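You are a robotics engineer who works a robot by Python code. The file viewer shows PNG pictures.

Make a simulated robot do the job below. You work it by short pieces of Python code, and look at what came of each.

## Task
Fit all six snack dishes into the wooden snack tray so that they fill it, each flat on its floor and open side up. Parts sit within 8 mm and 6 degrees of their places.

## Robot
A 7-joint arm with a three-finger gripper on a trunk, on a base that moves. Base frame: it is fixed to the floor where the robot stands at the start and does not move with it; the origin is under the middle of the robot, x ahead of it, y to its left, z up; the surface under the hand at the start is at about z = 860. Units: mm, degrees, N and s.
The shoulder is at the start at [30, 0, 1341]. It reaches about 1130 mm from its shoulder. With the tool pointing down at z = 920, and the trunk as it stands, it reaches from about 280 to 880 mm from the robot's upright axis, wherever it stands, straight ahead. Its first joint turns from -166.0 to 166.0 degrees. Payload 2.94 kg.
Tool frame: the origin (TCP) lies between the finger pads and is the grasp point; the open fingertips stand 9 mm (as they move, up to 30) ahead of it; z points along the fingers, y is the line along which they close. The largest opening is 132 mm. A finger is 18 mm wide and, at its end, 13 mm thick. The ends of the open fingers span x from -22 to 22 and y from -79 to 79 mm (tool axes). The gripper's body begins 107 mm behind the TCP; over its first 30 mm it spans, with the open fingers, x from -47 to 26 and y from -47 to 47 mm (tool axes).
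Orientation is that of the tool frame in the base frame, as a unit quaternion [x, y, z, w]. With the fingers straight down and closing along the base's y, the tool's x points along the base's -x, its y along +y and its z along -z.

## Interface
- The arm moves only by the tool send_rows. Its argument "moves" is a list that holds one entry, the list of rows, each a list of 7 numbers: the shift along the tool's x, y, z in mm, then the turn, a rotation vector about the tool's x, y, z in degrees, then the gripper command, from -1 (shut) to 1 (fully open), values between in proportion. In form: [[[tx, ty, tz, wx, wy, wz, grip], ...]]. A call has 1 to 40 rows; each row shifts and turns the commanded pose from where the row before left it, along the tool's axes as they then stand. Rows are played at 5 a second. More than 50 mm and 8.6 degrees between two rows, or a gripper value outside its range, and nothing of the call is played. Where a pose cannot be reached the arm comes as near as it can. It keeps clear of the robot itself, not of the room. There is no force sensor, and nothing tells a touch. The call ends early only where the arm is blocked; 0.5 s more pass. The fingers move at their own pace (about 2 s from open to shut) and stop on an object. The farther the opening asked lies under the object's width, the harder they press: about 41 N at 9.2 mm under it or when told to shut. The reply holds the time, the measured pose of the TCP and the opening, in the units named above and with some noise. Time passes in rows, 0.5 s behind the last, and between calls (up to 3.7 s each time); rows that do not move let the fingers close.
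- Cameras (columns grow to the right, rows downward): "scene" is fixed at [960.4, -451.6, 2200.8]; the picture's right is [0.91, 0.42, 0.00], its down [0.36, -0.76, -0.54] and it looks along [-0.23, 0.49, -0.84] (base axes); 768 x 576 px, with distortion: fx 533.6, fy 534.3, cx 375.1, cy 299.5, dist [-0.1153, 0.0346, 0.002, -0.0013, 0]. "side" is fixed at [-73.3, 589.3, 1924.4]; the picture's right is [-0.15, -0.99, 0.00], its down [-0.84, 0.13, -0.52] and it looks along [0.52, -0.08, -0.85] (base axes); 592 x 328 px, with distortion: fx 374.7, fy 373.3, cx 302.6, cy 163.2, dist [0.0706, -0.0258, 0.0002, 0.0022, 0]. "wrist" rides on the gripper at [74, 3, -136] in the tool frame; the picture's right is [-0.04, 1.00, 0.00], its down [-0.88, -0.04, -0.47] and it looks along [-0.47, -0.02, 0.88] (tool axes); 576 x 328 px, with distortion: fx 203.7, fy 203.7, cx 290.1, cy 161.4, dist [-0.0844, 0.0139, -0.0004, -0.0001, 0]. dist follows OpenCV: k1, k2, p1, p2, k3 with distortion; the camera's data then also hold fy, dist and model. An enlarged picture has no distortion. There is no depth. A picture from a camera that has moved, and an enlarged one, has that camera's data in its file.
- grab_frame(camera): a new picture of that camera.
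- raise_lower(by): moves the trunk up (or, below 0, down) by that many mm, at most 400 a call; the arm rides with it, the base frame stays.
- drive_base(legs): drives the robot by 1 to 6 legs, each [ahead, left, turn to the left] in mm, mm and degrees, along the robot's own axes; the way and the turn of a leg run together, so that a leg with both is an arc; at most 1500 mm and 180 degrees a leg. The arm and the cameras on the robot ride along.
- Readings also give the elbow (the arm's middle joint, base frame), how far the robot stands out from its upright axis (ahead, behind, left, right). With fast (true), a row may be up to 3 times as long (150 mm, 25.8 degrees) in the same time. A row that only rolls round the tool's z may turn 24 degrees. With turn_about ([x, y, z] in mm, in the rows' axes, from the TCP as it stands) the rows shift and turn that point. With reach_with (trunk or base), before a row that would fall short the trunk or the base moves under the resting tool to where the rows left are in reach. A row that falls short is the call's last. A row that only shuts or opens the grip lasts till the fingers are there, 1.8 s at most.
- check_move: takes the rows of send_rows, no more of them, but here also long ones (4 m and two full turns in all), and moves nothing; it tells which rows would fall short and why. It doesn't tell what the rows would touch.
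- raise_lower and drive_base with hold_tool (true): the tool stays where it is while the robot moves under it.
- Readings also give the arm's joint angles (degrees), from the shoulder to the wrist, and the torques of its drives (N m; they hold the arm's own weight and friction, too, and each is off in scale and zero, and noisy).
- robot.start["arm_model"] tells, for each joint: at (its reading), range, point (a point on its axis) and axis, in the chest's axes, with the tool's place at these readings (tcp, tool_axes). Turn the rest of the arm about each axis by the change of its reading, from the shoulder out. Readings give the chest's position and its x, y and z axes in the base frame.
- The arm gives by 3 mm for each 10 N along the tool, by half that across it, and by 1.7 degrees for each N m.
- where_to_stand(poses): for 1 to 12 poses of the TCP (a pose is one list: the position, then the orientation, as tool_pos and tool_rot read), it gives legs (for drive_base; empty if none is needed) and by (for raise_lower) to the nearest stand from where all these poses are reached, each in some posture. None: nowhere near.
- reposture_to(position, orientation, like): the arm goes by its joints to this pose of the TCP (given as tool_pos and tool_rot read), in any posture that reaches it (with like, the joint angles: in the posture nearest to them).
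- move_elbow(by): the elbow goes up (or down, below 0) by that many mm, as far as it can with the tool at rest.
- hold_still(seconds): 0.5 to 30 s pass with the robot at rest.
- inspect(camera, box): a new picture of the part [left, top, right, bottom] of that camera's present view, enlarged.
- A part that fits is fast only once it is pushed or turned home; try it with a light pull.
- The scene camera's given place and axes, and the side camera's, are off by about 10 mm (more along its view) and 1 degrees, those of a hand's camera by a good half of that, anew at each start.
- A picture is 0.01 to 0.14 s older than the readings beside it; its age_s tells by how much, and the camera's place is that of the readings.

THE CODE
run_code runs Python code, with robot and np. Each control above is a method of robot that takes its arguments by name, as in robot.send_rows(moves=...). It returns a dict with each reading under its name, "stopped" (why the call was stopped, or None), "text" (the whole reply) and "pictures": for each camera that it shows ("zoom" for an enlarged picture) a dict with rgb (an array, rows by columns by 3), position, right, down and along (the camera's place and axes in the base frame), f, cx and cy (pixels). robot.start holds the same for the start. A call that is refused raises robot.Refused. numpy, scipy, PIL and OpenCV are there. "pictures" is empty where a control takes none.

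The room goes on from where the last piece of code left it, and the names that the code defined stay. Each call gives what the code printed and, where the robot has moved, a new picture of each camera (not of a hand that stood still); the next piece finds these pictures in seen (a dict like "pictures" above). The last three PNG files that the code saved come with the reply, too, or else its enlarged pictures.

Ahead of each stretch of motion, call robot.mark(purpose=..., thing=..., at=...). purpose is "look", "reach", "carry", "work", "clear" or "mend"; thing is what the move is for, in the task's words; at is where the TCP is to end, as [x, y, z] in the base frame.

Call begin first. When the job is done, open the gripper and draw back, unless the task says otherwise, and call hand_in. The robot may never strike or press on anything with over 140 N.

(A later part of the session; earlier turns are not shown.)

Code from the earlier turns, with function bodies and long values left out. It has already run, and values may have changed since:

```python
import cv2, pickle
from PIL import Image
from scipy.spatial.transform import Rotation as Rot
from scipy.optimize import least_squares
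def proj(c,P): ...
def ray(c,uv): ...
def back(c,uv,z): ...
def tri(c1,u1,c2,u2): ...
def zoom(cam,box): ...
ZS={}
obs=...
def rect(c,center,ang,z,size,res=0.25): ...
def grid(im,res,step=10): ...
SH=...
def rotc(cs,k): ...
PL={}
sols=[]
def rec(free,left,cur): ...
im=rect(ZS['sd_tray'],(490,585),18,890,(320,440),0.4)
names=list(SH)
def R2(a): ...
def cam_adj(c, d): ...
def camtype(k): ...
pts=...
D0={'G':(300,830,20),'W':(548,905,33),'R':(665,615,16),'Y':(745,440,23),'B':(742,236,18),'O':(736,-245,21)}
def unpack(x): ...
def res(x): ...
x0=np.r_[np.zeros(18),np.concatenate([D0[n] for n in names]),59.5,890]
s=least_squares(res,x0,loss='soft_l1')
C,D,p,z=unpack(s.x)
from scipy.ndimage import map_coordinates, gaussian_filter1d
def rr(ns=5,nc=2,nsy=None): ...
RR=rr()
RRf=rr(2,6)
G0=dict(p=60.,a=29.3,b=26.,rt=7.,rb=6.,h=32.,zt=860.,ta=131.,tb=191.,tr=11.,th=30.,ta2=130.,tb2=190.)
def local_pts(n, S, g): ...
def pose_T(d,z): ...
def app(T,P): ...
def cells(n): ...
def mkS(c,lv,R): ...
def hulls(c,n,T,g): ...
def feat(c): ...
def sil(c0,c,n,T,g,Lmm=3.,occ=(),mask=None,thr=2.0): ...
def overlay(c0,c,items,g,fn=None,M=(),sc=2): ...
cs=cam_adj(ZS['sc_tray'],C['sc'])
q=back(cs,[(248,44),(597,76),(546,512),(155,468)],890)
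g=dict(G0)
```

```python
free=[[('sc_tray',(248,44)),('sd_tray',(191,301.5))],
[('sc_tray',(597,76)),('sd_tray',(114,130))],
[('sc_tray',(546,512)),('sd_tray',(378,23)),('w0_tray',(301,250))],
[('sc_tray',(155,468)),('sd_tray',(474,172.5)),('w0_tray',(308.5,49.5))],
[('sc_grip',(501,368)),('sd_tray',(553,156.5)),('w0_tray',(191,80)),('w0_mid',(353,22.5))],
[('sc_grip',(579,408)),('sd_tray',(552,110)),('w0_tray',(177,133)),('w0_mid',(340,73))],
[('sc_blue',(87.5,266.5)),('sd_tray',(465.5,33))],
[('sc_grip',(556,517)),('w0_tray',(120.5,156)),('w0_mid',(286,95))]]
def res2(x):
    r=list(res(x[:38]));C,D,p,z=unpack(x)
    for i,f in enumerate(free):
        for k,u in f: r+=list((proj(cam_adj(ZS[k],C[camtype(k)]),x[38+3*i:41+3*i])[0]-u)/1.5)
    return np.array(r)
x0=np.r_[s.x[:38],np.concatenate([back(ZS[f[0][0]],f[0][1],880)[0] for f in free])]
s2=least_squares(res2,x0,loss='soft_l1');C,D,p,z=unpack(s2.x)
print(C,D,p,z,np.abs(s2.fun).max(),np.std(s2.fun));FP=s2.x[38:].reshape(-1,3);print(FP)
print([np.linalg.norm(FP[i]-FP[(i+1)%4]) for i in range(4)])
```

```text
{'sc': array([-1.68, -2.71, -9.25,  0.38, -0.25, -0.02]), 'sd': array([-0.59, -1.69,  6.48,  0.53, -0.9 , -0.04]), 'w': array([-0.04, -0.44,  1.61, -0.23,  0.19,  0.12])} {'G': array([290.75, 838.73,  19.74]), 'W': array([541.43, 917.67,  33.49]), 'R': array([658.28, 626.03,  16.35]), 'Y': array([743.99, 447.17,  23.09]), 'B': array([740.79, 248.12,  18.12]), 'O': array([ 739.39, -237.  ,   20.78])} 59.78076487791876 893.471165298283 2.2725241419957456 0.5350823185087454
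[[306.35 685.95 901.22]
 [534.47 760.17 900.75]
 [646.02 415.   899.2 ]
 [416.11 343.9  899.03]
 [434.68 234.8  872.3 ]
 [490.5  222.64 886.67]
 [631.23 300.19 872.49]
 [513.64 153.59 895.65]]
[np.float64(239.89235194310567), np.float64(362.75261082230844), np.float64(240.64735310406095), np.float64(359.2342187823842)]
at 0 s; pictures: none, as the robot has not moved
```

```python
D['T']=np.r_[FP[:4,:2].mean(0),17.7];g['th']=40;g['h']=33
gk=['p','a','b','h','zt','ta','tb','th','ta2','tb2']
allN=names+['T']
def gmask(k,polys):
    m=np.zeros(ZS[k]['rgb'].shape[:2],np.uint8)
    for p_ in polys: cv2.fillPoly(m,[np.array(p_,np.int32)],1)
    ZS[k]['mask']=m
gmask('w0_tray',[[(130,326),(165,235),(215,245),(335,300),(335,326)]])
gmask('w0_or',[[(0,100),(250,75),(280,170),(215,260),(170,326),(0,326)]])
gmask('sd_or',[[(100,0),(240,0),(215,130),(175,215),(100,215)]])
gmask('sc_tray',[[(0,380),(160,420),(165,576),(0,576)]])
views={k:[n for n in allN] for k in ['sc_top','sc_mid','sc_blue','sc_or','sc_tray','sd_tray','sd_gw','sd_ryb','sd_or','w0_or','w0_tray']}
def collect(views,C,D,g,Lmm):
    M=[]
    for k,ns in views.items():
        c=cam_adj(ZS[k],C[camtype(k)])
        for n in ns:
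            m=sil(ZS[k],c,n,pose_T(D[n],g['zt']),g,Lmm,mask=ZS[k].get('mask'))
            if m is not None and len(m)>4: M.append((k,n,m))
    return M
def BA(views,C,D,g,Ls=(4,3,2),ztsig=3,wprior=None):
    wk=[k for k in views if camtype(k)=='w']
    def un(x):
        gg=dict(g);gg.update(zip(gk,x[39:39+len(gk)]))
        return dict(sc=x[0:6],sd=x[6:12],w=x[12:18]),{n:x[18+3*i:21+3*i] for i,n in enumerate(allN)},gg
    x=np.r_[C['sc'],C['sd'],C['w'],np.concatenate([D[n] for n in allN]),[g[k] for k in gk]]
    for L in Ls:
        C,D,gg=un(x);M=collect(views,C,D,gg,L)
        def f(x):
            C,D,gg=un(x);r=[];cams={k:cam_adj(ZS[k],C[camtype(k)]) for k in views}
            for k,n,m in M:
                uv=proj(cams[k],app(pose_T(D[n],gg['zt']),local_pts(n,m,gg)))
                r.append(((uv-m[:,7:9])*m[:,9:11]).sum(1)/np.maximum(0.5,0.35*m[:,11]))
            r.append(np.r_[C['sc']/[7,7,12,.7,.7,.7],C['sd']/[7,7,12,.7,.7,.7],C['w']/[3,3,5,.4,.4,.4],(gg['zt']-860)/ztsig])
            return np.concatenate(r)
        npr=19
        def fr(x):
            r=f(x);d=r[:-npr];return np.r_[np.sign(d)*np.sqrt(np.log1p(d*d))*0.5,r[-npr:]]
        s=least_squares(fr,x,x_scale='jac');x=s.x
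    cov=np.linalg.inv(s.jac.T@s.jac)
    print('n',len(s.fun),'med',np.median(np.abs(f(x))),'sd',un(np.sqrt(np.diag(cov))))
    return un(x)+(M,)
C,D,g,M=BA(views,C,D,g)
print(C,D,g,sep='\n')
for k,f in(('sc_mid','a.png'),('sd_tray','b.png'),('w0_tray','c.png')):
    overlay(ZS[k],cam_adj(ZS[k],C[camtype(k)]),[(n,pose_T(D[n],g['zt'])) for n in D],g,f,[m for kk,n,m in M if kk==k])
```

```text
n 1966 med 0.4494935584600334 sd ({'sc': array([4.28, 3.12, 7.72, 0.05, 0.14, 0.21]), 'sd': array([4.3 , 3.73, 6.67, 0.11, 0.14, 0.21]), 'w': array([2.63, 2.57, 3.04, 0.17, 0.13, 0.22])}, {'G': array([4.85, 4.95, 0.28]), 'W': array([4.9 , 5.31, 0.31]), 'R': array([4.07, 4.09, 0.26]), 'Y': array([3.75, 3.56, 0.29]), 'B': array([3.44, 3.08, 0.28]), 'O': array([3.54, 3.49, 0.27]), 'T': array([3.81, 3.66, 0.25])}, {'p': np.float64(0.33834925426989626), 'a': np.float64(0.1628419874701007), 'b': np.float64(0.18837182046592052), 'rt': 7.0, 'rb': 6.0, 'h': np.float64(0.296104487738676), 'zt': np.float64(2.659599033988469), 'ta': np.float64(0.7161975951396831), 'tb': np.float64(1.0590004752550082), 'tr': 11.0, 'th': np.float64(0.36024803639247194), 'ta2': np.float64(0.7403324322823096), 'tb2': np.float64(1.0647888030639983)})
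{'sc': array([  1.57,  -3.11, -12.62,   0.22,  -0.28,   0.15]), 'sd': array([ 0.37, -8.85,  8.88,  0.17, -0.92,  0.  ]), 'w': array([ 0.08, -2.97,  4.29, -0.46,  0.11,  0.07])}
{'G': array([292.88, 840.86,  19.43]), 'W': array([545.93, 919.07,  33.87]), 'R': array([662.25, 626.63,  16.43]), 'Y': array([747.17, 447.42,  22.87]), 'B': array([744.06, 247.04,  17.89]), 'O': array([ 741.03, -239.32,   20.6 ]), 'T': array([478.41, 550.64,  17.7 ])}
{'p': np.float64(59.916951194061255), 'a': np.float64(29.582120306340183), 'b': np.float64(25.482304693738165), 'rt': 7.0, 'rb': 6.0, 'h': np.float64(26.135290013728913), 'zt': np.float64(861.4281711059765), 'ta': np.float64(129.85128672370405), 'tb': np.float64(189.73921228866078), 'tr': 11.0, 'th': np.float64(34.636301071511575), 'ta2': np.float64(128.7381404610254), 'tb2': np.float64(188.24383176721832)}
at 0 s; pictures: a.png, b.png, c.png
```

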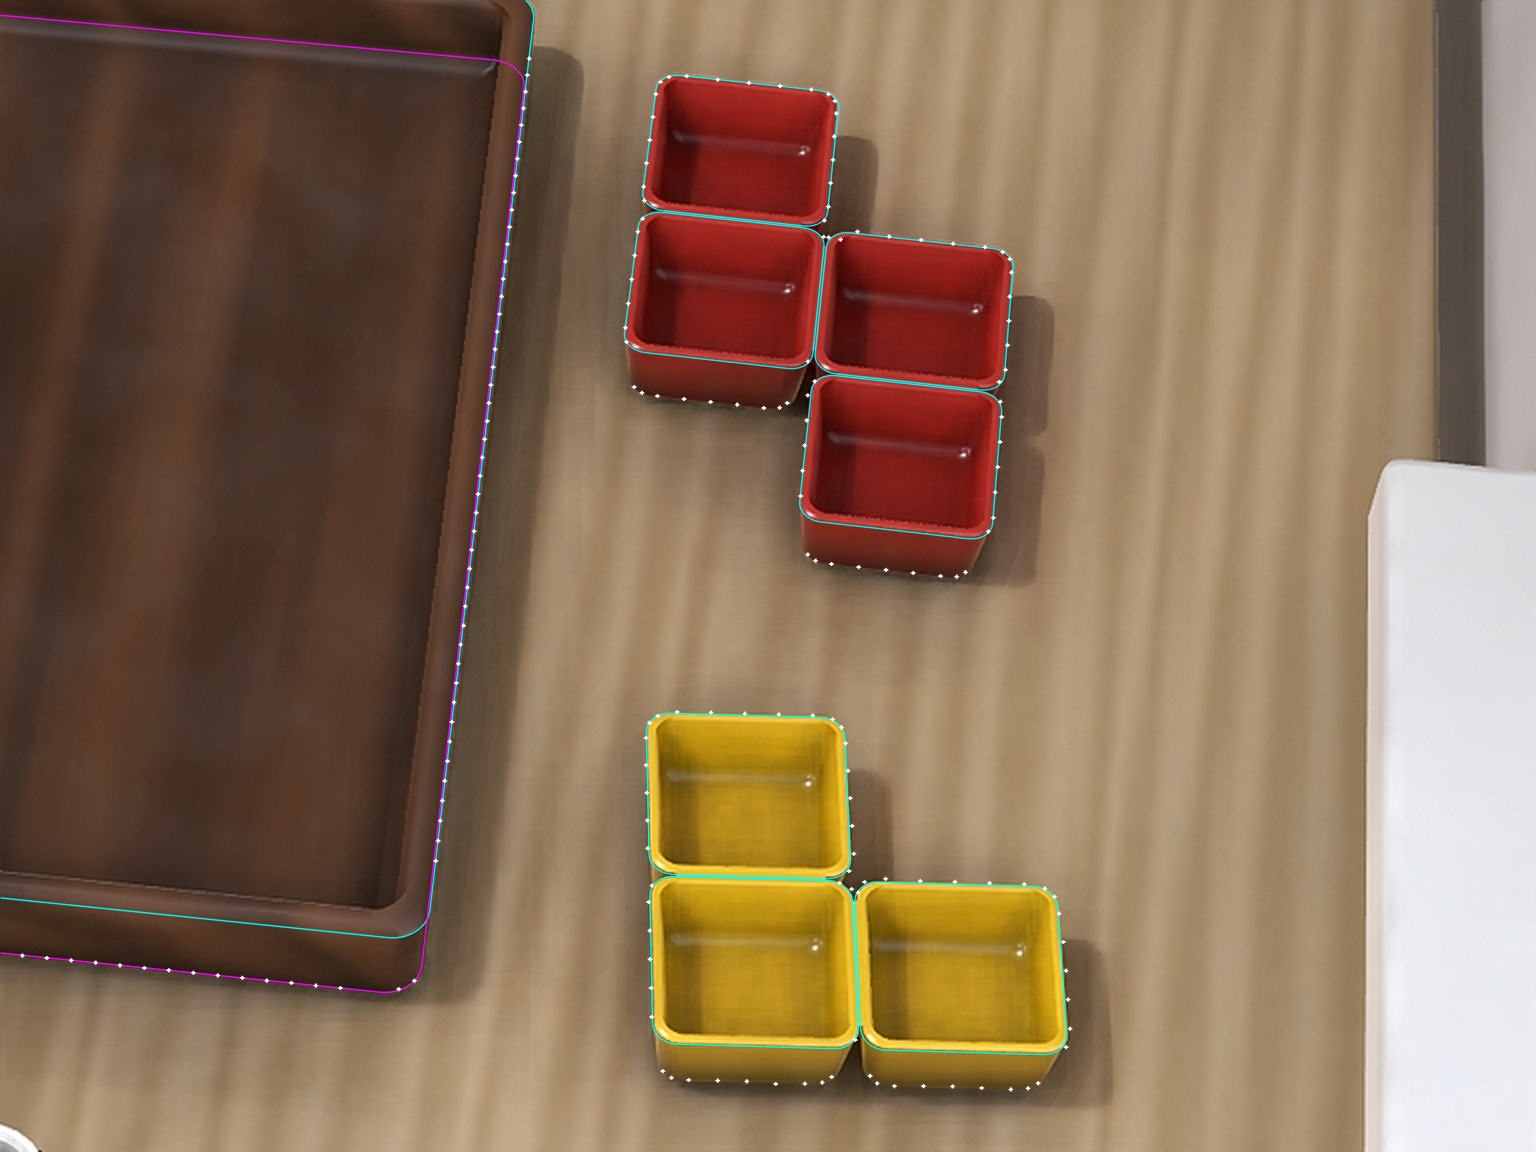

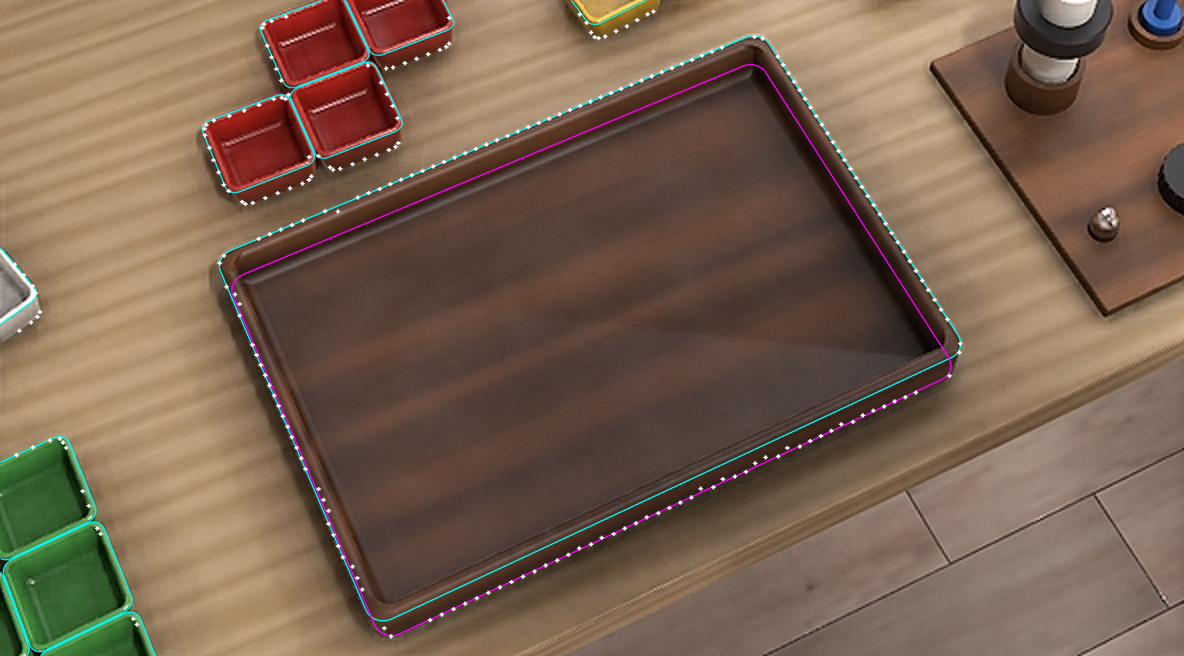

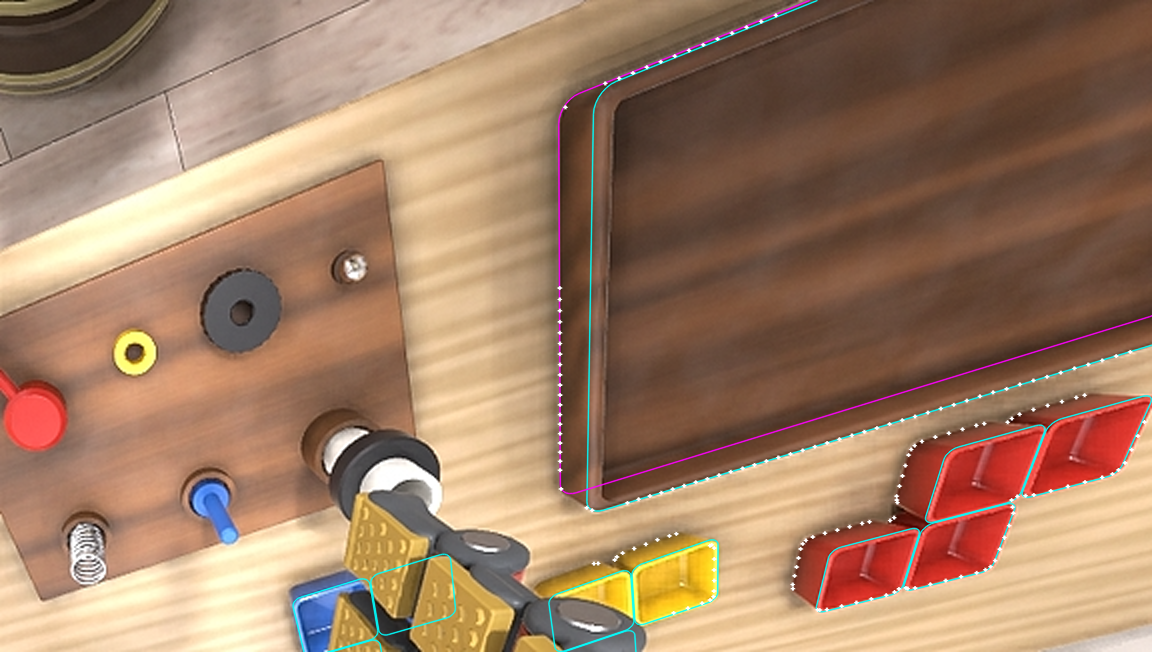

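```python
ZS['w0_fl']=zoom('wrist',[120,150,230,245])
ZS['w0_fr']=zoom('wrist',[350,130,480,235])
Tst=np.eye(4);Tst[:3,:3]=Rot.from_quat(robot.start['tool_rot']).as_matrix();Tst[:3,3]=robot.start['tool_pos']
for k,f in(('w0_fl','a.png'),('w0_fr','b.png')):
    Image.fromarray(cv2.resize(ZS[k]['rgb'],None,fx=3,fy=3,interpolation=cv2.INTER_CUBIC)).save(f)
    c=ZS[k];print({a:b for a,b in c.items() if a!='rgb'})
    print(app(np.linalg.inv(Tst),c['position']),Tst[:3,:3].T@c['right']*100,Tst[:3,:3].T@c['along']*100)
c=cam_adj(ZS['w0_fl'],C['w']);print(proj(c,app(Tst,[(9,-66,9),(-9,-66,9)]))*3+1)
c=cam_adj(ZS['w0_fr'],C['w']);print(proj(c,app(Tst,[(22,66,9),(4,66,9),(-4,66,9),(-22,66,9)]))*3+1)
```

```text
{'position': array([ 465.6,   48.4, 1327.5]), 'right': array([ 0.05,  1.  , -0.  ]), 'down': array([ 0.88, -0.04,  0.47]), 'along': array([ 0.47, -0.02, -0.88]), 'f': 651.3, 'cx': 677.3, 'cy': 38.5, 'age_s': 0.047}
[[  72.5     4.92 -137.71]] [-4.51 99.9  -0.02] [-47.38  -2.12  88.04]
{'position': array([ 465.6,   48.4, 1327.5]), 'right': array([ 0.05,  1.  , -0.  ]), 'down': array([ 0.88, -0.04,  0.47]), 'along': array([ 0.47, -0.02, -0.88]), 'f': 583.4, 'cx': -94.7, 'cy': 96.6, 'age_s': 0.047}
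[[  72.5     4.92 -137.71]] [-4.51 99.9  -0.02] [-47.38  -2.12  88.04]
[[1177.64    2.5 ]
 [1232.18  195.2 ]]
[[463.4  -16.54]
 [431.13 177.25]
 [417.9  256.64]
 [390.36 422.02]]
at 0 s; pictures: a.png, b.png
```

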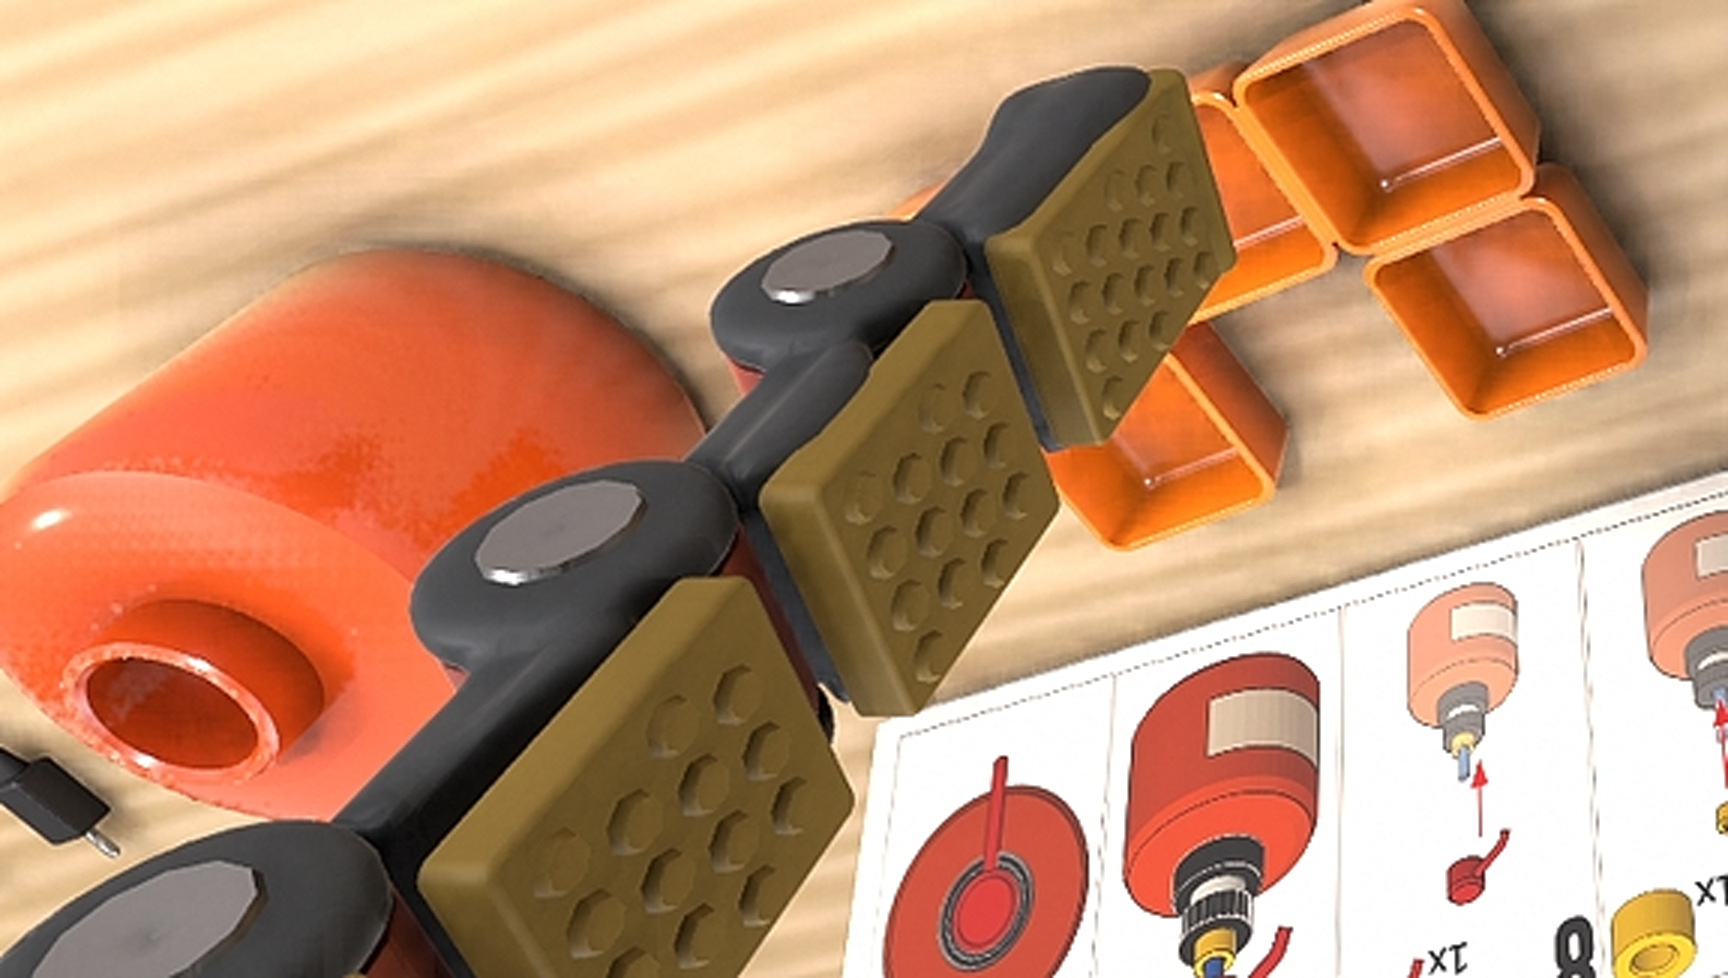

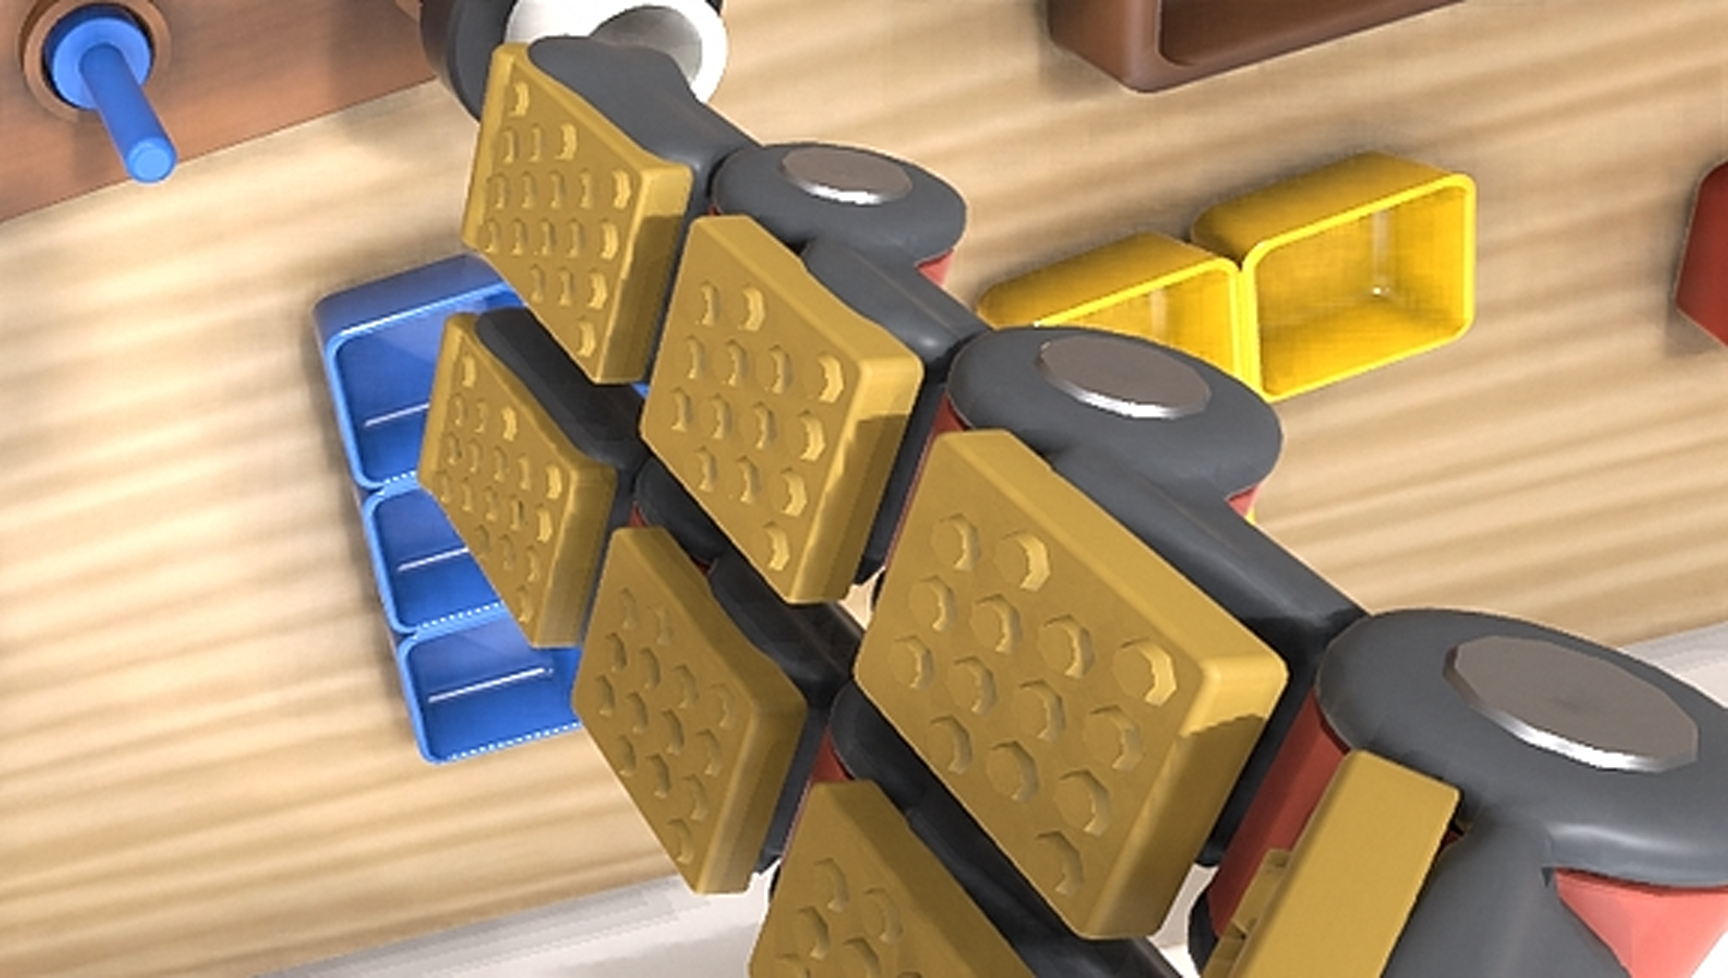

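```python
FO=[]
for lv,(a,b) in enumerate([((1180,72),(1234,268)),((1030,252),(1103,443)),((978,302),(1060,510)),((812,505),(914,714)),((745,580),(854,805)),((470,897),None)]):
    for sg,u in((1,a),(-1,b)):
        if u: FO.append(('w0_fl',0,-1,lv,sg,(np.array(u)-1)/3))
for lv,(a,b) in enumerate([((497,45),(461,245)),((643,178),(597,381)),((693,220),(640,430)),((860,370),(789,601)),((940,436),(855,672)),((1198,672),(1087,936))]):
    for sg,u in((1,a),(-1,b)): FO.append(('w0_fr',1,1,lv,sg,(np.array(u)-1)/3))
for lv,(a,b) in enumerate([((448,316),(418,483)),((577,472),(536,645)),((616,531),(573,700)),((754,715),(699,890)),((815,785),None)]):
    for sg,u in((1,a),(-1,b)):
        if u: FO.append(('w0_fr',-1,1,lv,sg,(np.array(u)-1)/3))
def fres(x):
    d=x[:6];hw,xo=x[6:8];zl=x[8:14];yl=x[14:20];r=[]
    for k,fx,sy,lv,sg,u in FO:
        r+=list((proj(cam_adj(ZS[k],d),app(Tst,[fx*xo+sg*hw,sy*yl[lv],zl[lv]]))[0]-u)/1.0)
    return np.r_[r,(yl[0]-66.3)/.5,(yl[1]-66.3)/.5,(zl[0]-8.5)/1,d/[4,4,5,.5,.5,.5]]
sf=least_squares(fres,np.r_[np.zeros(6),9,13,9,-15,-20,-40,-45,-65,[66]*6])
print(sf.x,np.sqrt(np.diag(np.linalg.inv(sf.jac.T@sf.jac))),np.std(sf.fun),sep='\n')
print(app(np.linalg.inv(Tst),cam_adj(ZS['w0_fl'],sf.x[:6])['position']),app(np.linalg.inv(Tst),cam_adj(ZS['w0_fl'],C['w'])['position']))
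```

```text
[ -0.49  -8.48   6.9   -0.56  -0.16   0.25   8.43  12.8    8.01 -16.03 -22.81 -42.08 -48.67 -68.16  65.87  66.88  67.04  67.31  67.55  67.84]
[0.37 0.76 1.19 0.22 0.13 0.04 0.07 0.1  0.98 1.02 1.03 1.05 1.07 1.11 0.36 0.36 0.38 0.4  0.41 0.45]
1.369859634327415
[[  76.71    4.62 -127.61]] [[  73.08    5.03 -132.52]]
at 0 s; pictures: none, as the robot has not moved
```

```python
cA=cam_adj(ZS['sc_tray'],C['sc']);cB=cam_adj(ZS['sd_tray'],C['sd']);cW=cam_adj(ZS['w0_tray'],C['w'])
def sweep(c1,c2,cen,size,zs):
    o=[]
    for z in zs:
        a,b=[cv2.GaussianBlur(rect(c,cen,17.7,z,size,1).astype(np.float32)[...,0],(0,0),1.5) for c in(c1,c2)]
        a,b=[np.diff(i-cv2.GaussianBlur(i,(0,0),8),axis=1)[6:-6,6:-6] for i in(a,b)]
        o.append((a*b).sum()/np.sqrt((a*a).sum()*(b*b).sum()))
    return zs[int(np.argmax(o))],round(max(o),2)
zs=np.arange(852,882,.25)
print('floor',sweep(cA,cB,D['T'][:2],(190,280),zs))
print('table far',sweep(cam_adj(ZS['sc_top'],C['sc']),cam_adj(ZS['sd_gw'],C['sd']),(450,800),(200,50),zs))
print('table',sweep(cam_adj(ZS['sc_mid'],C['sc']),cam_adj(ZS['sd_ryb'],C['sd']),(735,565),(130,45),zs))
print('table near',sweep(cam_adj(ZS['sc_blue'],C['sc']),cam_adj(ZS['sd_ryb'],C['sd']),(815,375),(130,60),zs))
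S0=robot.start['pictures'];sc0=cam_adj(S0['scene'],C['sc']);sd0=cam_adj(S0['side'],C['sd']);w00=cam_adj(S0['wrist'],C['w'])
print('pump top',tri(sc0,(365,307),sd0,(389,127)))
print('stem',tri(sc0,(362,345),sd0,(410,121)))
print('spring',tri(sc0,(357,381),sd0,(434,114)))
print('jug top',tri(sc0,(315,573),sd0,(563,58)))
print('sign bottom',back(sc0,[(400,407),(383,570)],860),back(sd0,[(417,98)],860),'top',tri(sc0,(472,373),sd0,(410,3)))
print('sill',tri(sc0,(499,240),sd0,(251,70)))
print('table edge',back(sc0,[(347,136),(243,570)],860),'side table',back(sc0,[(200,130),(347,136)],860))
for n in names: print(n,R2(-17.7)@(D[n][:2]-D['T'][:2]),D[n][2]-17.7)
```

```text
floor (np.float64(868.75), np.float32(0.96))
table far (np.float64(861.0), np.float32(0.99))
table (np.float64(861.75), np.float32(0.69))
table near (np.float64(861.25), np.float32(0.99))
pump top (array([602.68, 232.87, 982.67]), np.float64(3.261722702740457))
stem (array([638.85, 144.15, 945.83]), np.float64(3.4315729378091735))
spring (array([668.28,  50.56, 927.63]), np.float64(1.9435269344630062))
jug top (array([ 792.17, -409.87,  983.73]), np.float64(6.8145345606397605))
sign bottom [[ 790.22   56.63  860.  ]
 [ 917.66 -329.67  860.  ]] [[800.87  50.85 860.  ]] top (array([ 945.38,   95.79, 1147.08]), np.float64(20.60701858399165))
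sill (array([ 875.11,  622.  , 1001.73]), np.float64(39.42145649263345))
table edge [[ 169.36  972.65  860.  ]
 [ 622.83 -470.76  860.  ]] side table [[-380.09  772.63  860.  ]
 [ 169.36  972.65  860.  ]]
G [-88.52 332.89] 1.734928710403107
W [176.34 330.46] 16.166420612358454
R [198.23  16.5 ] -1.2660246605295704
Y [ 224.65 -180.05] 5.17288186949995
B [ 160.76 -369.99] 0.18838805434965522
O [  10.01 -832.41] 2.9001996140434443
at 0 s; pictures: none, as the robot has not moved
```

```python
def Tq(r):
    T=np.eye(4);T[:3,:3]=Rot.from_quat(r['tool_rot']).as_matrix();T[:3,3]=r['tool_pos'];return T
Rdown=np.diag([-1.,1,-1])
def Tpose(p):
    T=np.eye(4);T[:3,:3]=Rot.from_euler('z',p[3],degrees=True).as_matrix()@Rdown;T[:3,3]=p[:3];return T
def yaw_tilt(T):
    R=T[:3,:3]@Rdown;return Rot.from_matrix(R).as_euler('xyz',degrees=True)
def gw(w): return float(np.clip(2*w/132-1,-1,1))
def path(P,rad=60,vmax=44,wmax=8.0,acc=14,vend=None,yawspan=(0,1)):
    # P: list of (x,y,z,yaw); rounded corners; trapezoid speed; yaw blended by arc length
    P=np.array(P,float);Q=P[:,:3];pts=[Q[0]]
    for i in range(1,len(Q)-1):
        a,b=Q[i-1]-Q[i],Q[i+1]-Q[i];la,lb=np.linalg.norm(a),np.linalg.norm(b)
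        r_=rad[i-1] if np.ndim(rad) else rad
        ra=min(r_,la*(0.8 if i==1 else .5));rb=min(r_*1.5,lb*(0.8 if i==len(Q)-2 else .5))
        A,B=Q[i]+a/la*ra,Q[i]+b/lb*rb
        for t in np.linspace(0,1,20): pts.append((1-t)**2*A+2*t*(1-t)*Q[i]+t*t*B)
    pts.append(Q[-1]);pts=np.array(pts);s=np.r_[0,np.cumsum(np.linalg.norm(np.diff(pts,axis=0),axis=1))]
    S=np.linspace(0,s[-1],600);X=np.c_[[np.interp(S,s,pts[:,k]) for k in range(3)]].T
    f=np.clip((S/s[-1]-yawspan[0])/(yawspan[1]-yawspan[0]),0,1);f=0.5*f+0.5*f*f*(3-2*f);Y=P[0,3]+(P[-1,3]-P[0,3])*f
    ds=S[1];v=np.minimum(vmax,wmax*ds/np.maximum(np.abs(np.gradient(Y)),1e-9))
    v=np.minimum(v,np.sqrt(2*acc*(S+.2)));v=np.minimum(v,np.sqrt(2*(vend or acc)*(s[-1]-S+.2)))
    t=np.r_[0,np.cumsum(ds/(.5*(v[1:]+v[:-1])))];n=max(1,int(np.ceil(t[-1])));tt=np.linspace(0,t[-1],n+1)[1:]
    return np.c_[[np.interp(tt,t,c) for c in(*X.T,Y)]].T
def mkrows(T0,poses,grips):
    rows=[];T=T0
    for p,gp in zip(poses,np.broadcast_to(grips,len(poses))):
        T2=p if np.ndim(p)==2 else Tpose(p);d=np.linalg.inv(T)@T2
        rows.append([round(float(v),3) for v in(*d[:3,3],*Rot.from_matrix(d[:3,:3]).as_rotvec(degrees=True),gp)]);T=T2
    return rows,T
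ST=dict(T=Tq(robot.start),p=np.r_[robot.start['tool_pos'],0.],r=robot.start)
def play(poses,grips):
    rows,T=mkrows(ST['T'],poses,grips)
    for i in range(0,len(rows),40):
        r=robot.send_rows(moves=[rows[i:i+40]])
        if r['stopped']: break
    ST['T']=T;ST['p']=np.array(poses[-1],float) if np.ndim(poses[-1])==1 else np.r_[T[:3,3],ST['p'][3]];ST['r']=r
    Tm=Tq(r)
    print('rows',len(rows),'t',r['t'],'stopped',r['stopped'],'cmd',ST['p'],'meas',Tm[:3,3],yaw_tilt(Tm),'w',r['width'],'j',r['joint angles'],'tq',r['joint torques'])
    return r
SOL=sols[1]
GR={'O':((0,1),0)}   # grasp point in cell coords, tool yaw relative to dish
def target(n,turn=None):
    k,du,dv,_=SOL[n];t=D['T']
    o=t[:2]+R2(t[2])@((np.array([du,dv])-[1.5,2.5])*g['p'])
    return np.r_[o,t[2]+(90*k if turn is None else turn)]
def gpose(d,n):
    c,a=GR[n];return np.r_[d[:2]+R2(d[2])@(np.array(c)*g['p']),d[2]+a]
gp=gpose(D['O'],'O');tp=gpose(target('O'),'O');print(gp,tp)
p1=path([ST['p'],(gp[0],gp[1],1020,0),(gp[0],gp[1],965,gp[2])],rad=50,yawspan=(0,.85))
p2=path([(gp[0],gp[1],900,gp[2]),(gp[0],gp[1],1060,0),(tp[0]+20,tp[1]-120,1060,0),(tp[0],tp[1],950,tp[2])],rad=80,yawspan=(.08,.92))
print(len(p1),len(p2))
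rows,_=mkrows(ST['T'],[p1[-1],(gp[0],gp[1],900,gp[2]),*p2[::2],(tp[0],tp[1],905,tp[2])],0)
print(robot.check_move(moves=[rows])['text'])
```

```text
[ 719.95 -183.23   20.6 ] [591.36 492.34 197.7 ]
12 29
every row is in reach
at 0 s; pictures: scene, wrist, side
```

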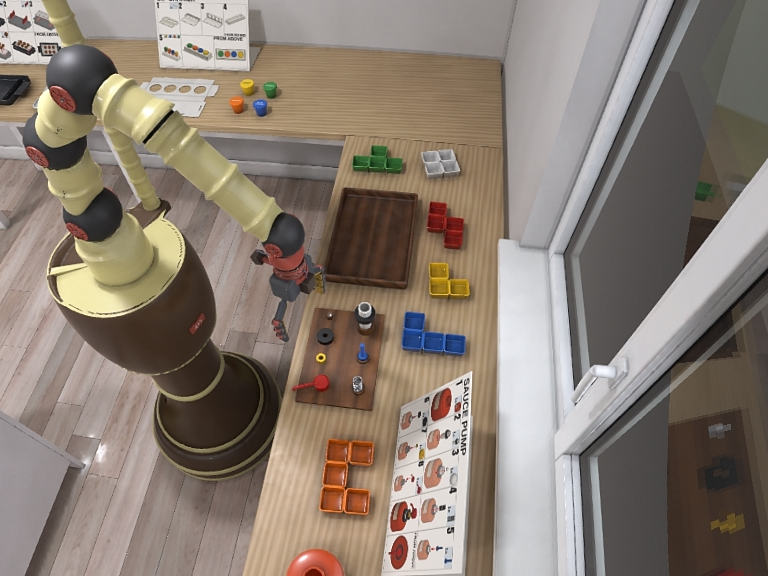

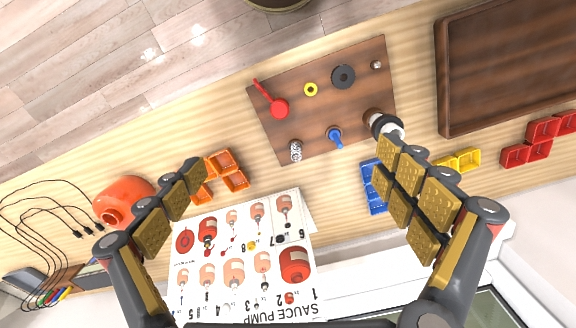

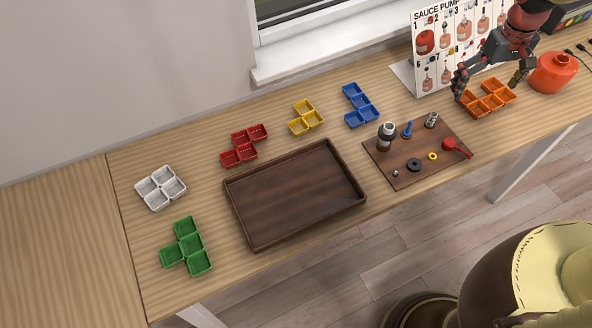

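```python
robot.mark(purpose='reach',thing='orange snack dish',at=[gp[0],gp[1],900])
p1=path([ST['p'],(gp[0],gp[1],1010,0),(gp[0],gp[1],955,gp[2])],rad=70,yawspan=(0,.85))
r=play(p1,gw(94))
ZS['w1_a']=zoom('wrist',[130,20,450,220])
ZS['sc1_or']=zoom('scene',[285,400,440,526])
Tm=Tq(r);c=ZS['w1_a'];print(app(np.linalg.inv(Tm),c['position']),Tm[:3,:3].T@c['right']*100,Tm[:3,:3].T@c['along']*100)
overlay(ZS['w1_a'],cam_adj(ZS['w1_a'],C['w']),[('O',pose_T(D['O'],g['zt']))],g,'a.png')
overlay(ZS['w1_a'],cam_adj(ZS['w1_a'],sf.x[:6]),[('O',pose_T(D['O'],g['zt']))],g,'b.png')
```

```text
rows 12 t 3.6 stopped None cmd [ 719.95 -183.23  955.     20.6 ] meas [ 719.  -181.3  958.1] [ 0.11 -0.02 20.85] w 94.0 j [14.9, 49.5, 24.3, 63.9, 0.2, 42.0, -35.7] tq [0.81, -30.3, -20.85, -8.31, -0.04, -0.04, 0.11]
[[  73.65    3.72 -137.02]] [-4.76 99.89  0.1 ] [-47.54  -2.34  87.95]
at 4 s; pictures: scene, wrist, side, a.png, b.png
```

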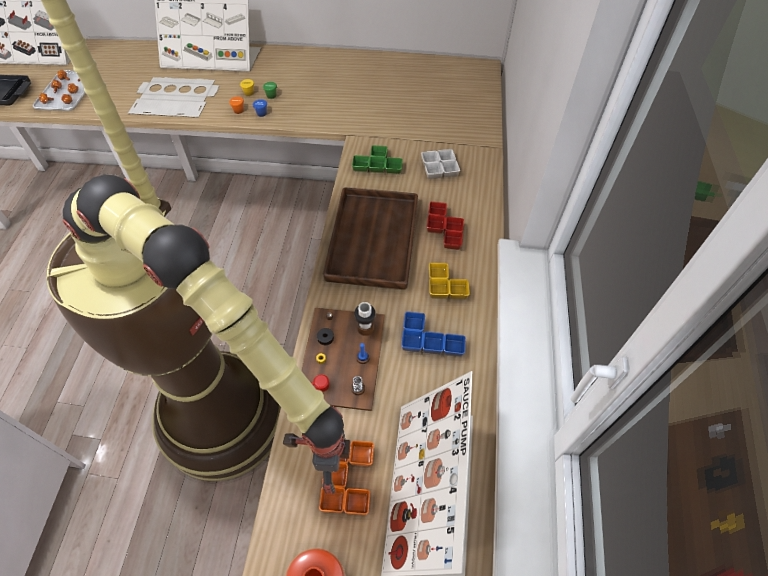

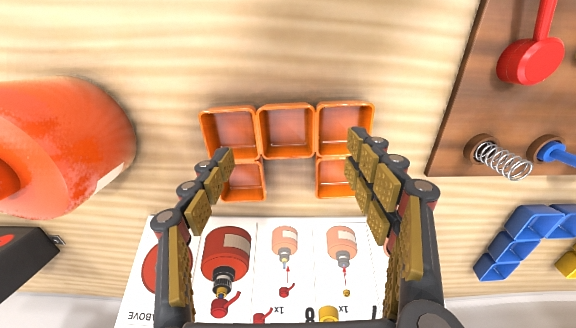

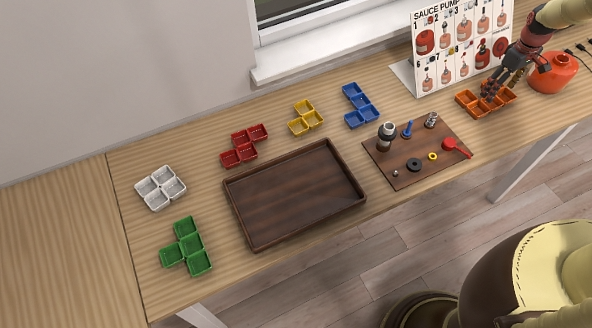

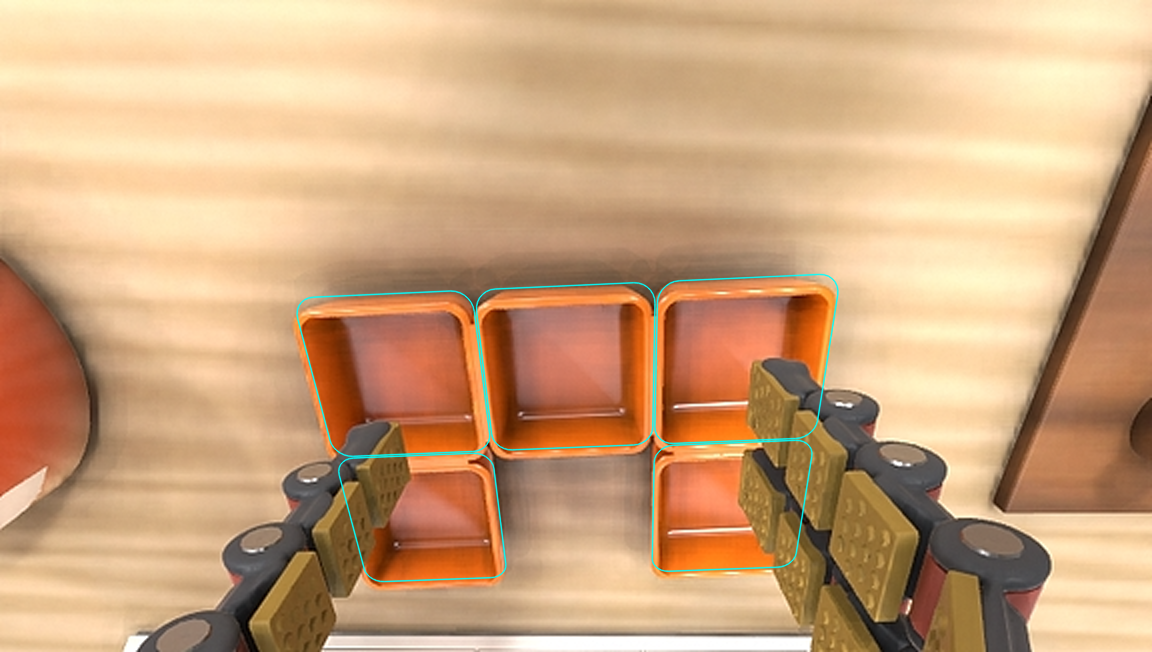

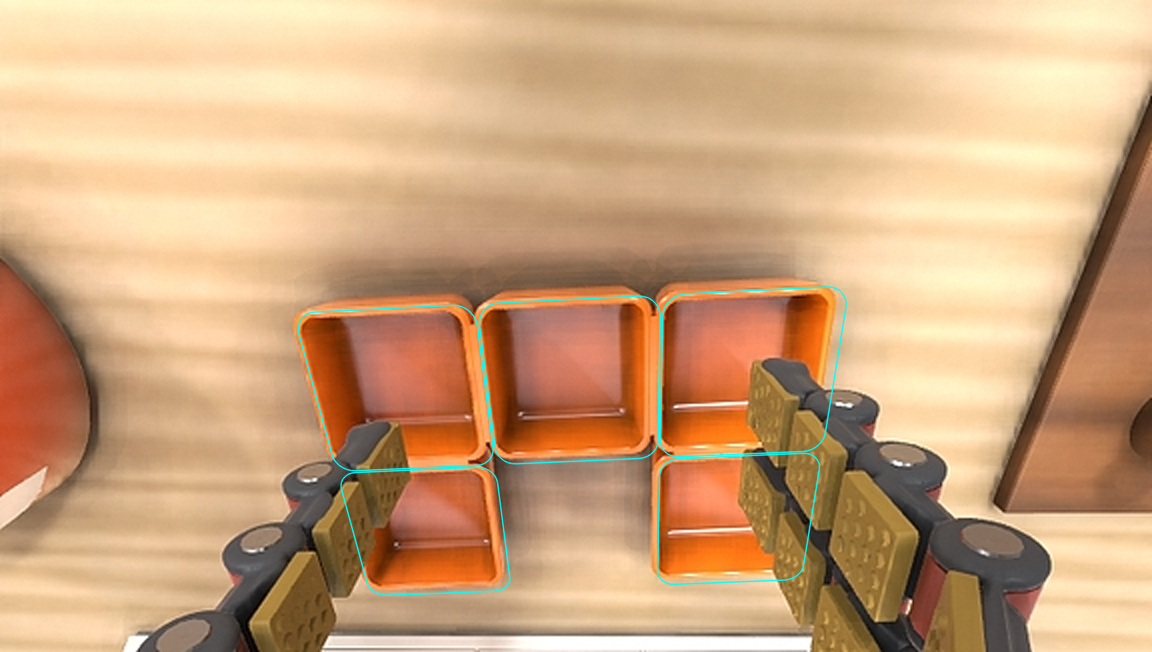

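```python
def camT(c):
    M=np.c_[c['right'],c['down'],c['along']];U,_,Vt=np.linalg.svd(M);T=np.eye(4);T[:3,:3]=U@Vt;T[:3,3]=c['position'];return T
MS=[np.linalg.inv(Tst)@camT(ZS['w0_fl']),np.linalg.inv(Tq(r))@camT(ZS['w1_a'])]
MOUNT=np.eye(4);MOUNT[:3,:3]=Rot.from_matrix([m[:3,:3] for m in MS]).mean().as_matrix();MOUNT[:3,3]=[73.7,3.3,-136.4]
def toolT(c): return camT(c)@np.linalg.inv(MOUNT)
Tst=toolT(ZS['w0_fl'])
def fres(x):
    d=x[:6];hw,xo=x[6:8];zl=x[8:14];yl=x[14:20];r=[]
    for k,fx,sy,lv,sg,u in FO:
        r+=list((proj(cam_adj(ZS[k],d),app(Tst,[fx*xo+sg*hw,sy*yl[lv],zl[lv]]))[0]-u)/1.5)
    return np.r_[r,(yl[0]-66.3)/.5,(yl[1]-66.3)/.5,(zl[0]-8.5)/2,d/[5,5,7,.6,.6,.6]]
sf=least_squares(fres,sf.x);cov=np.linalg.inv(sf.jac.T@sf.jac)[:6,:6];WP=(sf.x[:6].copy(),np.linalg.cholesky(np.linalg.inv(cov)).T)
print(sf.x,np.sqrt(np.diag(cov)))
def fmask(c):
    # mask of the fingers from their rough model
    return None
ZS['w1_b']=zoom('wrist',[190,90,390,204])
ZS['w1_c']=zoom('wrist',[440,180,576,300])
def finger_mask(c,w,tipz):
    T=toolT(c);cc=cam_adj(c,C['w']);m=np.zeros(c['rgb'].shape[:2],np.uint8)
    for sy,xh in((-1,12),(1,25)):
        for (z0,z1,t) in((tipz+2,tipz-20,16),(tipz-18,tipz-85,26)):
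            P=[(x,sy*y,z) for x in(-xh,xh) for y in(w/2-2,w/2+t) for z in(z0,z1)]
            cv2.fillConvexPoly(m,cv2.convexHull(np.clip(proj(cc,app(T,P)),-9000,9000).astype(np.int32)),1)
    c['mask']=cv2.dilate(m,np.ones((7,7),np.uint8))
C['w']=sf.x[:6].copy()
finger_mask(ZS['w1_b'],94,24)
def BA(views,C,D,g,Ls=(4,3,2),ztsig=3,sp=.5,sr=.08):
    wk=sorted({k.split('_')[0] for k in views if camtype(k)=='w'});n0=39+len(gk)
    def un(x):
        gg=dict(g);gg.update(zip(gk,map(float,x[39:n0])))
        CC=dict(sc=x[0:6],sd=x[6:12],w=x[12:18]);CC.update({k:x[n0+6*i:n0+6*i+6] for i,k in enumerate(wk)})
        return CC,{n:x[18+3*i:21+3*i] for i,n in enumerate(allN)},gg
    x=np.r_[C['sc'],C['sd'],C['w'],np.concatenate([D[n] for n in allN]),[g[k] for k in gk],np.concatenate([C.get(k,np.zeros(6)) for k in wk])]
    for L in Ls:
        C,D,gg=un(x);M=[]
        for k,ns in views.items():
            for n in ns:
                m=sil(ZS[k],camof(k,C),n,pose_T(D[n],gg['zt']),gg,L,mask=ZS[k].get('mask'))
                if m is not None and len(m)>4: M.append((k,n,m))
        def fr(x):
            C,D,gg=un(x);r=[];cams={k:camof(k,C) for k in views}
            for k,n,m in M:
                uv=proj(cams[k],app(pose_T(D[n],gg['zt']),local_pts(n,m,gg)))
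                r.append(((uv-m[:,7:9])*m[:,9:11]).sum(1)/np.maximum(0.5,0.3*m[:,11]))
            d=np.concatenate(r);fr.d=d
            return np.r_[np.sign(d)*np.sqrt(np.log1p(d*d))*0.5,C['sc']/[7,7,12,.7,.7,.7],C['sd']/[7,7,12,.7,.7,.7],WP[1]@(C['w']-WP[0]),(gg['zt']-860)/ztsig,np.concatenate([C[k]/([sp]*3+[sr]*3) for k in wk])]
        s=least_squares(fr,x,x_scale='jac');x=s.x
    print('n',len(s.fun),'med',np.median(np.abs(fr.d)))
    return un(x)+(M,)
def camof(k,C):
    d=C[camtype(k)]
    if camtype(k)=='w': d=d+C.get(k.split('_')[0],0)
    return cam_adj(ZS[k],d)
views['w1_b']=['O'];views['w1_c']=['B']
C['w0']=np.array([0.08,-2.97,4.29,-0.46,0.11,0.07])-C['w']
C,D,g,M=BA(views,C,D,g,Ls=(4,3,2,2))
print(C,D,g,sep='\n')
for k,f in(('w1_b','a.png'),('w1_c','b.png')):
    overlay(ZS[k],camof(k,C),[(n,pose_T(D[n],g['zt'])) for n in views[k]],g,f,[m for kk,n,m in M if kk==k])
print('tool',toolT(ZS['w1_b'])[:3,3],yaw_tilt(toolT(ZS['w1_b'])),gpose(D['O'],'O'))
```

```text
[  1.12  -6.43   5.95  -0.42  -0.08   0.2    8.42  12.77   7.58 -16.55 -23.31 -42.6  -49.19 -68.69  65.87  66.79  66.97  67.22  67.44  67.7 ] [0.53 1.22 1.87 0.31 0.19 0.06]
n 2117 med 0.47855346932503057
{'sc': array([  1.26,  -1.75, -11.66,   0.2 ,  -0.24,   0.26]), 'sd': array([-0.86, -8.28, 11.3 ,  0.18, -0.87,  0.11]), 'w': array([ 1.29, -7.21,  5.87, -0.74, -0.13,  0.22]), 'w0': array([-0.02,  0.1 ,  0.04, -0.06,  0.08,  0.01]), 'w1': array([ 0.08, -0.13, -0.06,  0.04, -0.08, -0.03])}
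{'G': array([294.76, 841.6 ,  19.32]), 'W': array([548.02, 919.43,  33.76]), 'R': array([663.93, 626.54,  16.34]), 'Y': array([748.47, 447.14,  22.77]), 'B': array([744.97, 246.6 ,  17.81]), 'O': array([ 740.95, -239.95,   20.5 ]), 'T': array([479.73, 550.9 ,  17.58])}
{'p': 59.90706632858083, 'a': 29.588988522914384, 'b': 25.689389022486157, 'rt': 7.0, 'rb': 6.0, 'h': 26.097061267444182, 'zt': 858.778968034679, 'ta': 129.94787637218505, 'tb': 189.8540040386787, 'tr': 11.0, 'th': 34.447672398398204, 'ta2': 128.92808501565872, 'tb2': 188.39992767415427}
tool [ 719.08 -181.01  958.79] [ 0.08 -0.07 20.78] [ 719.96 -183.84   20.5 ]
at 4 s; pictures: a.png, b.png
```

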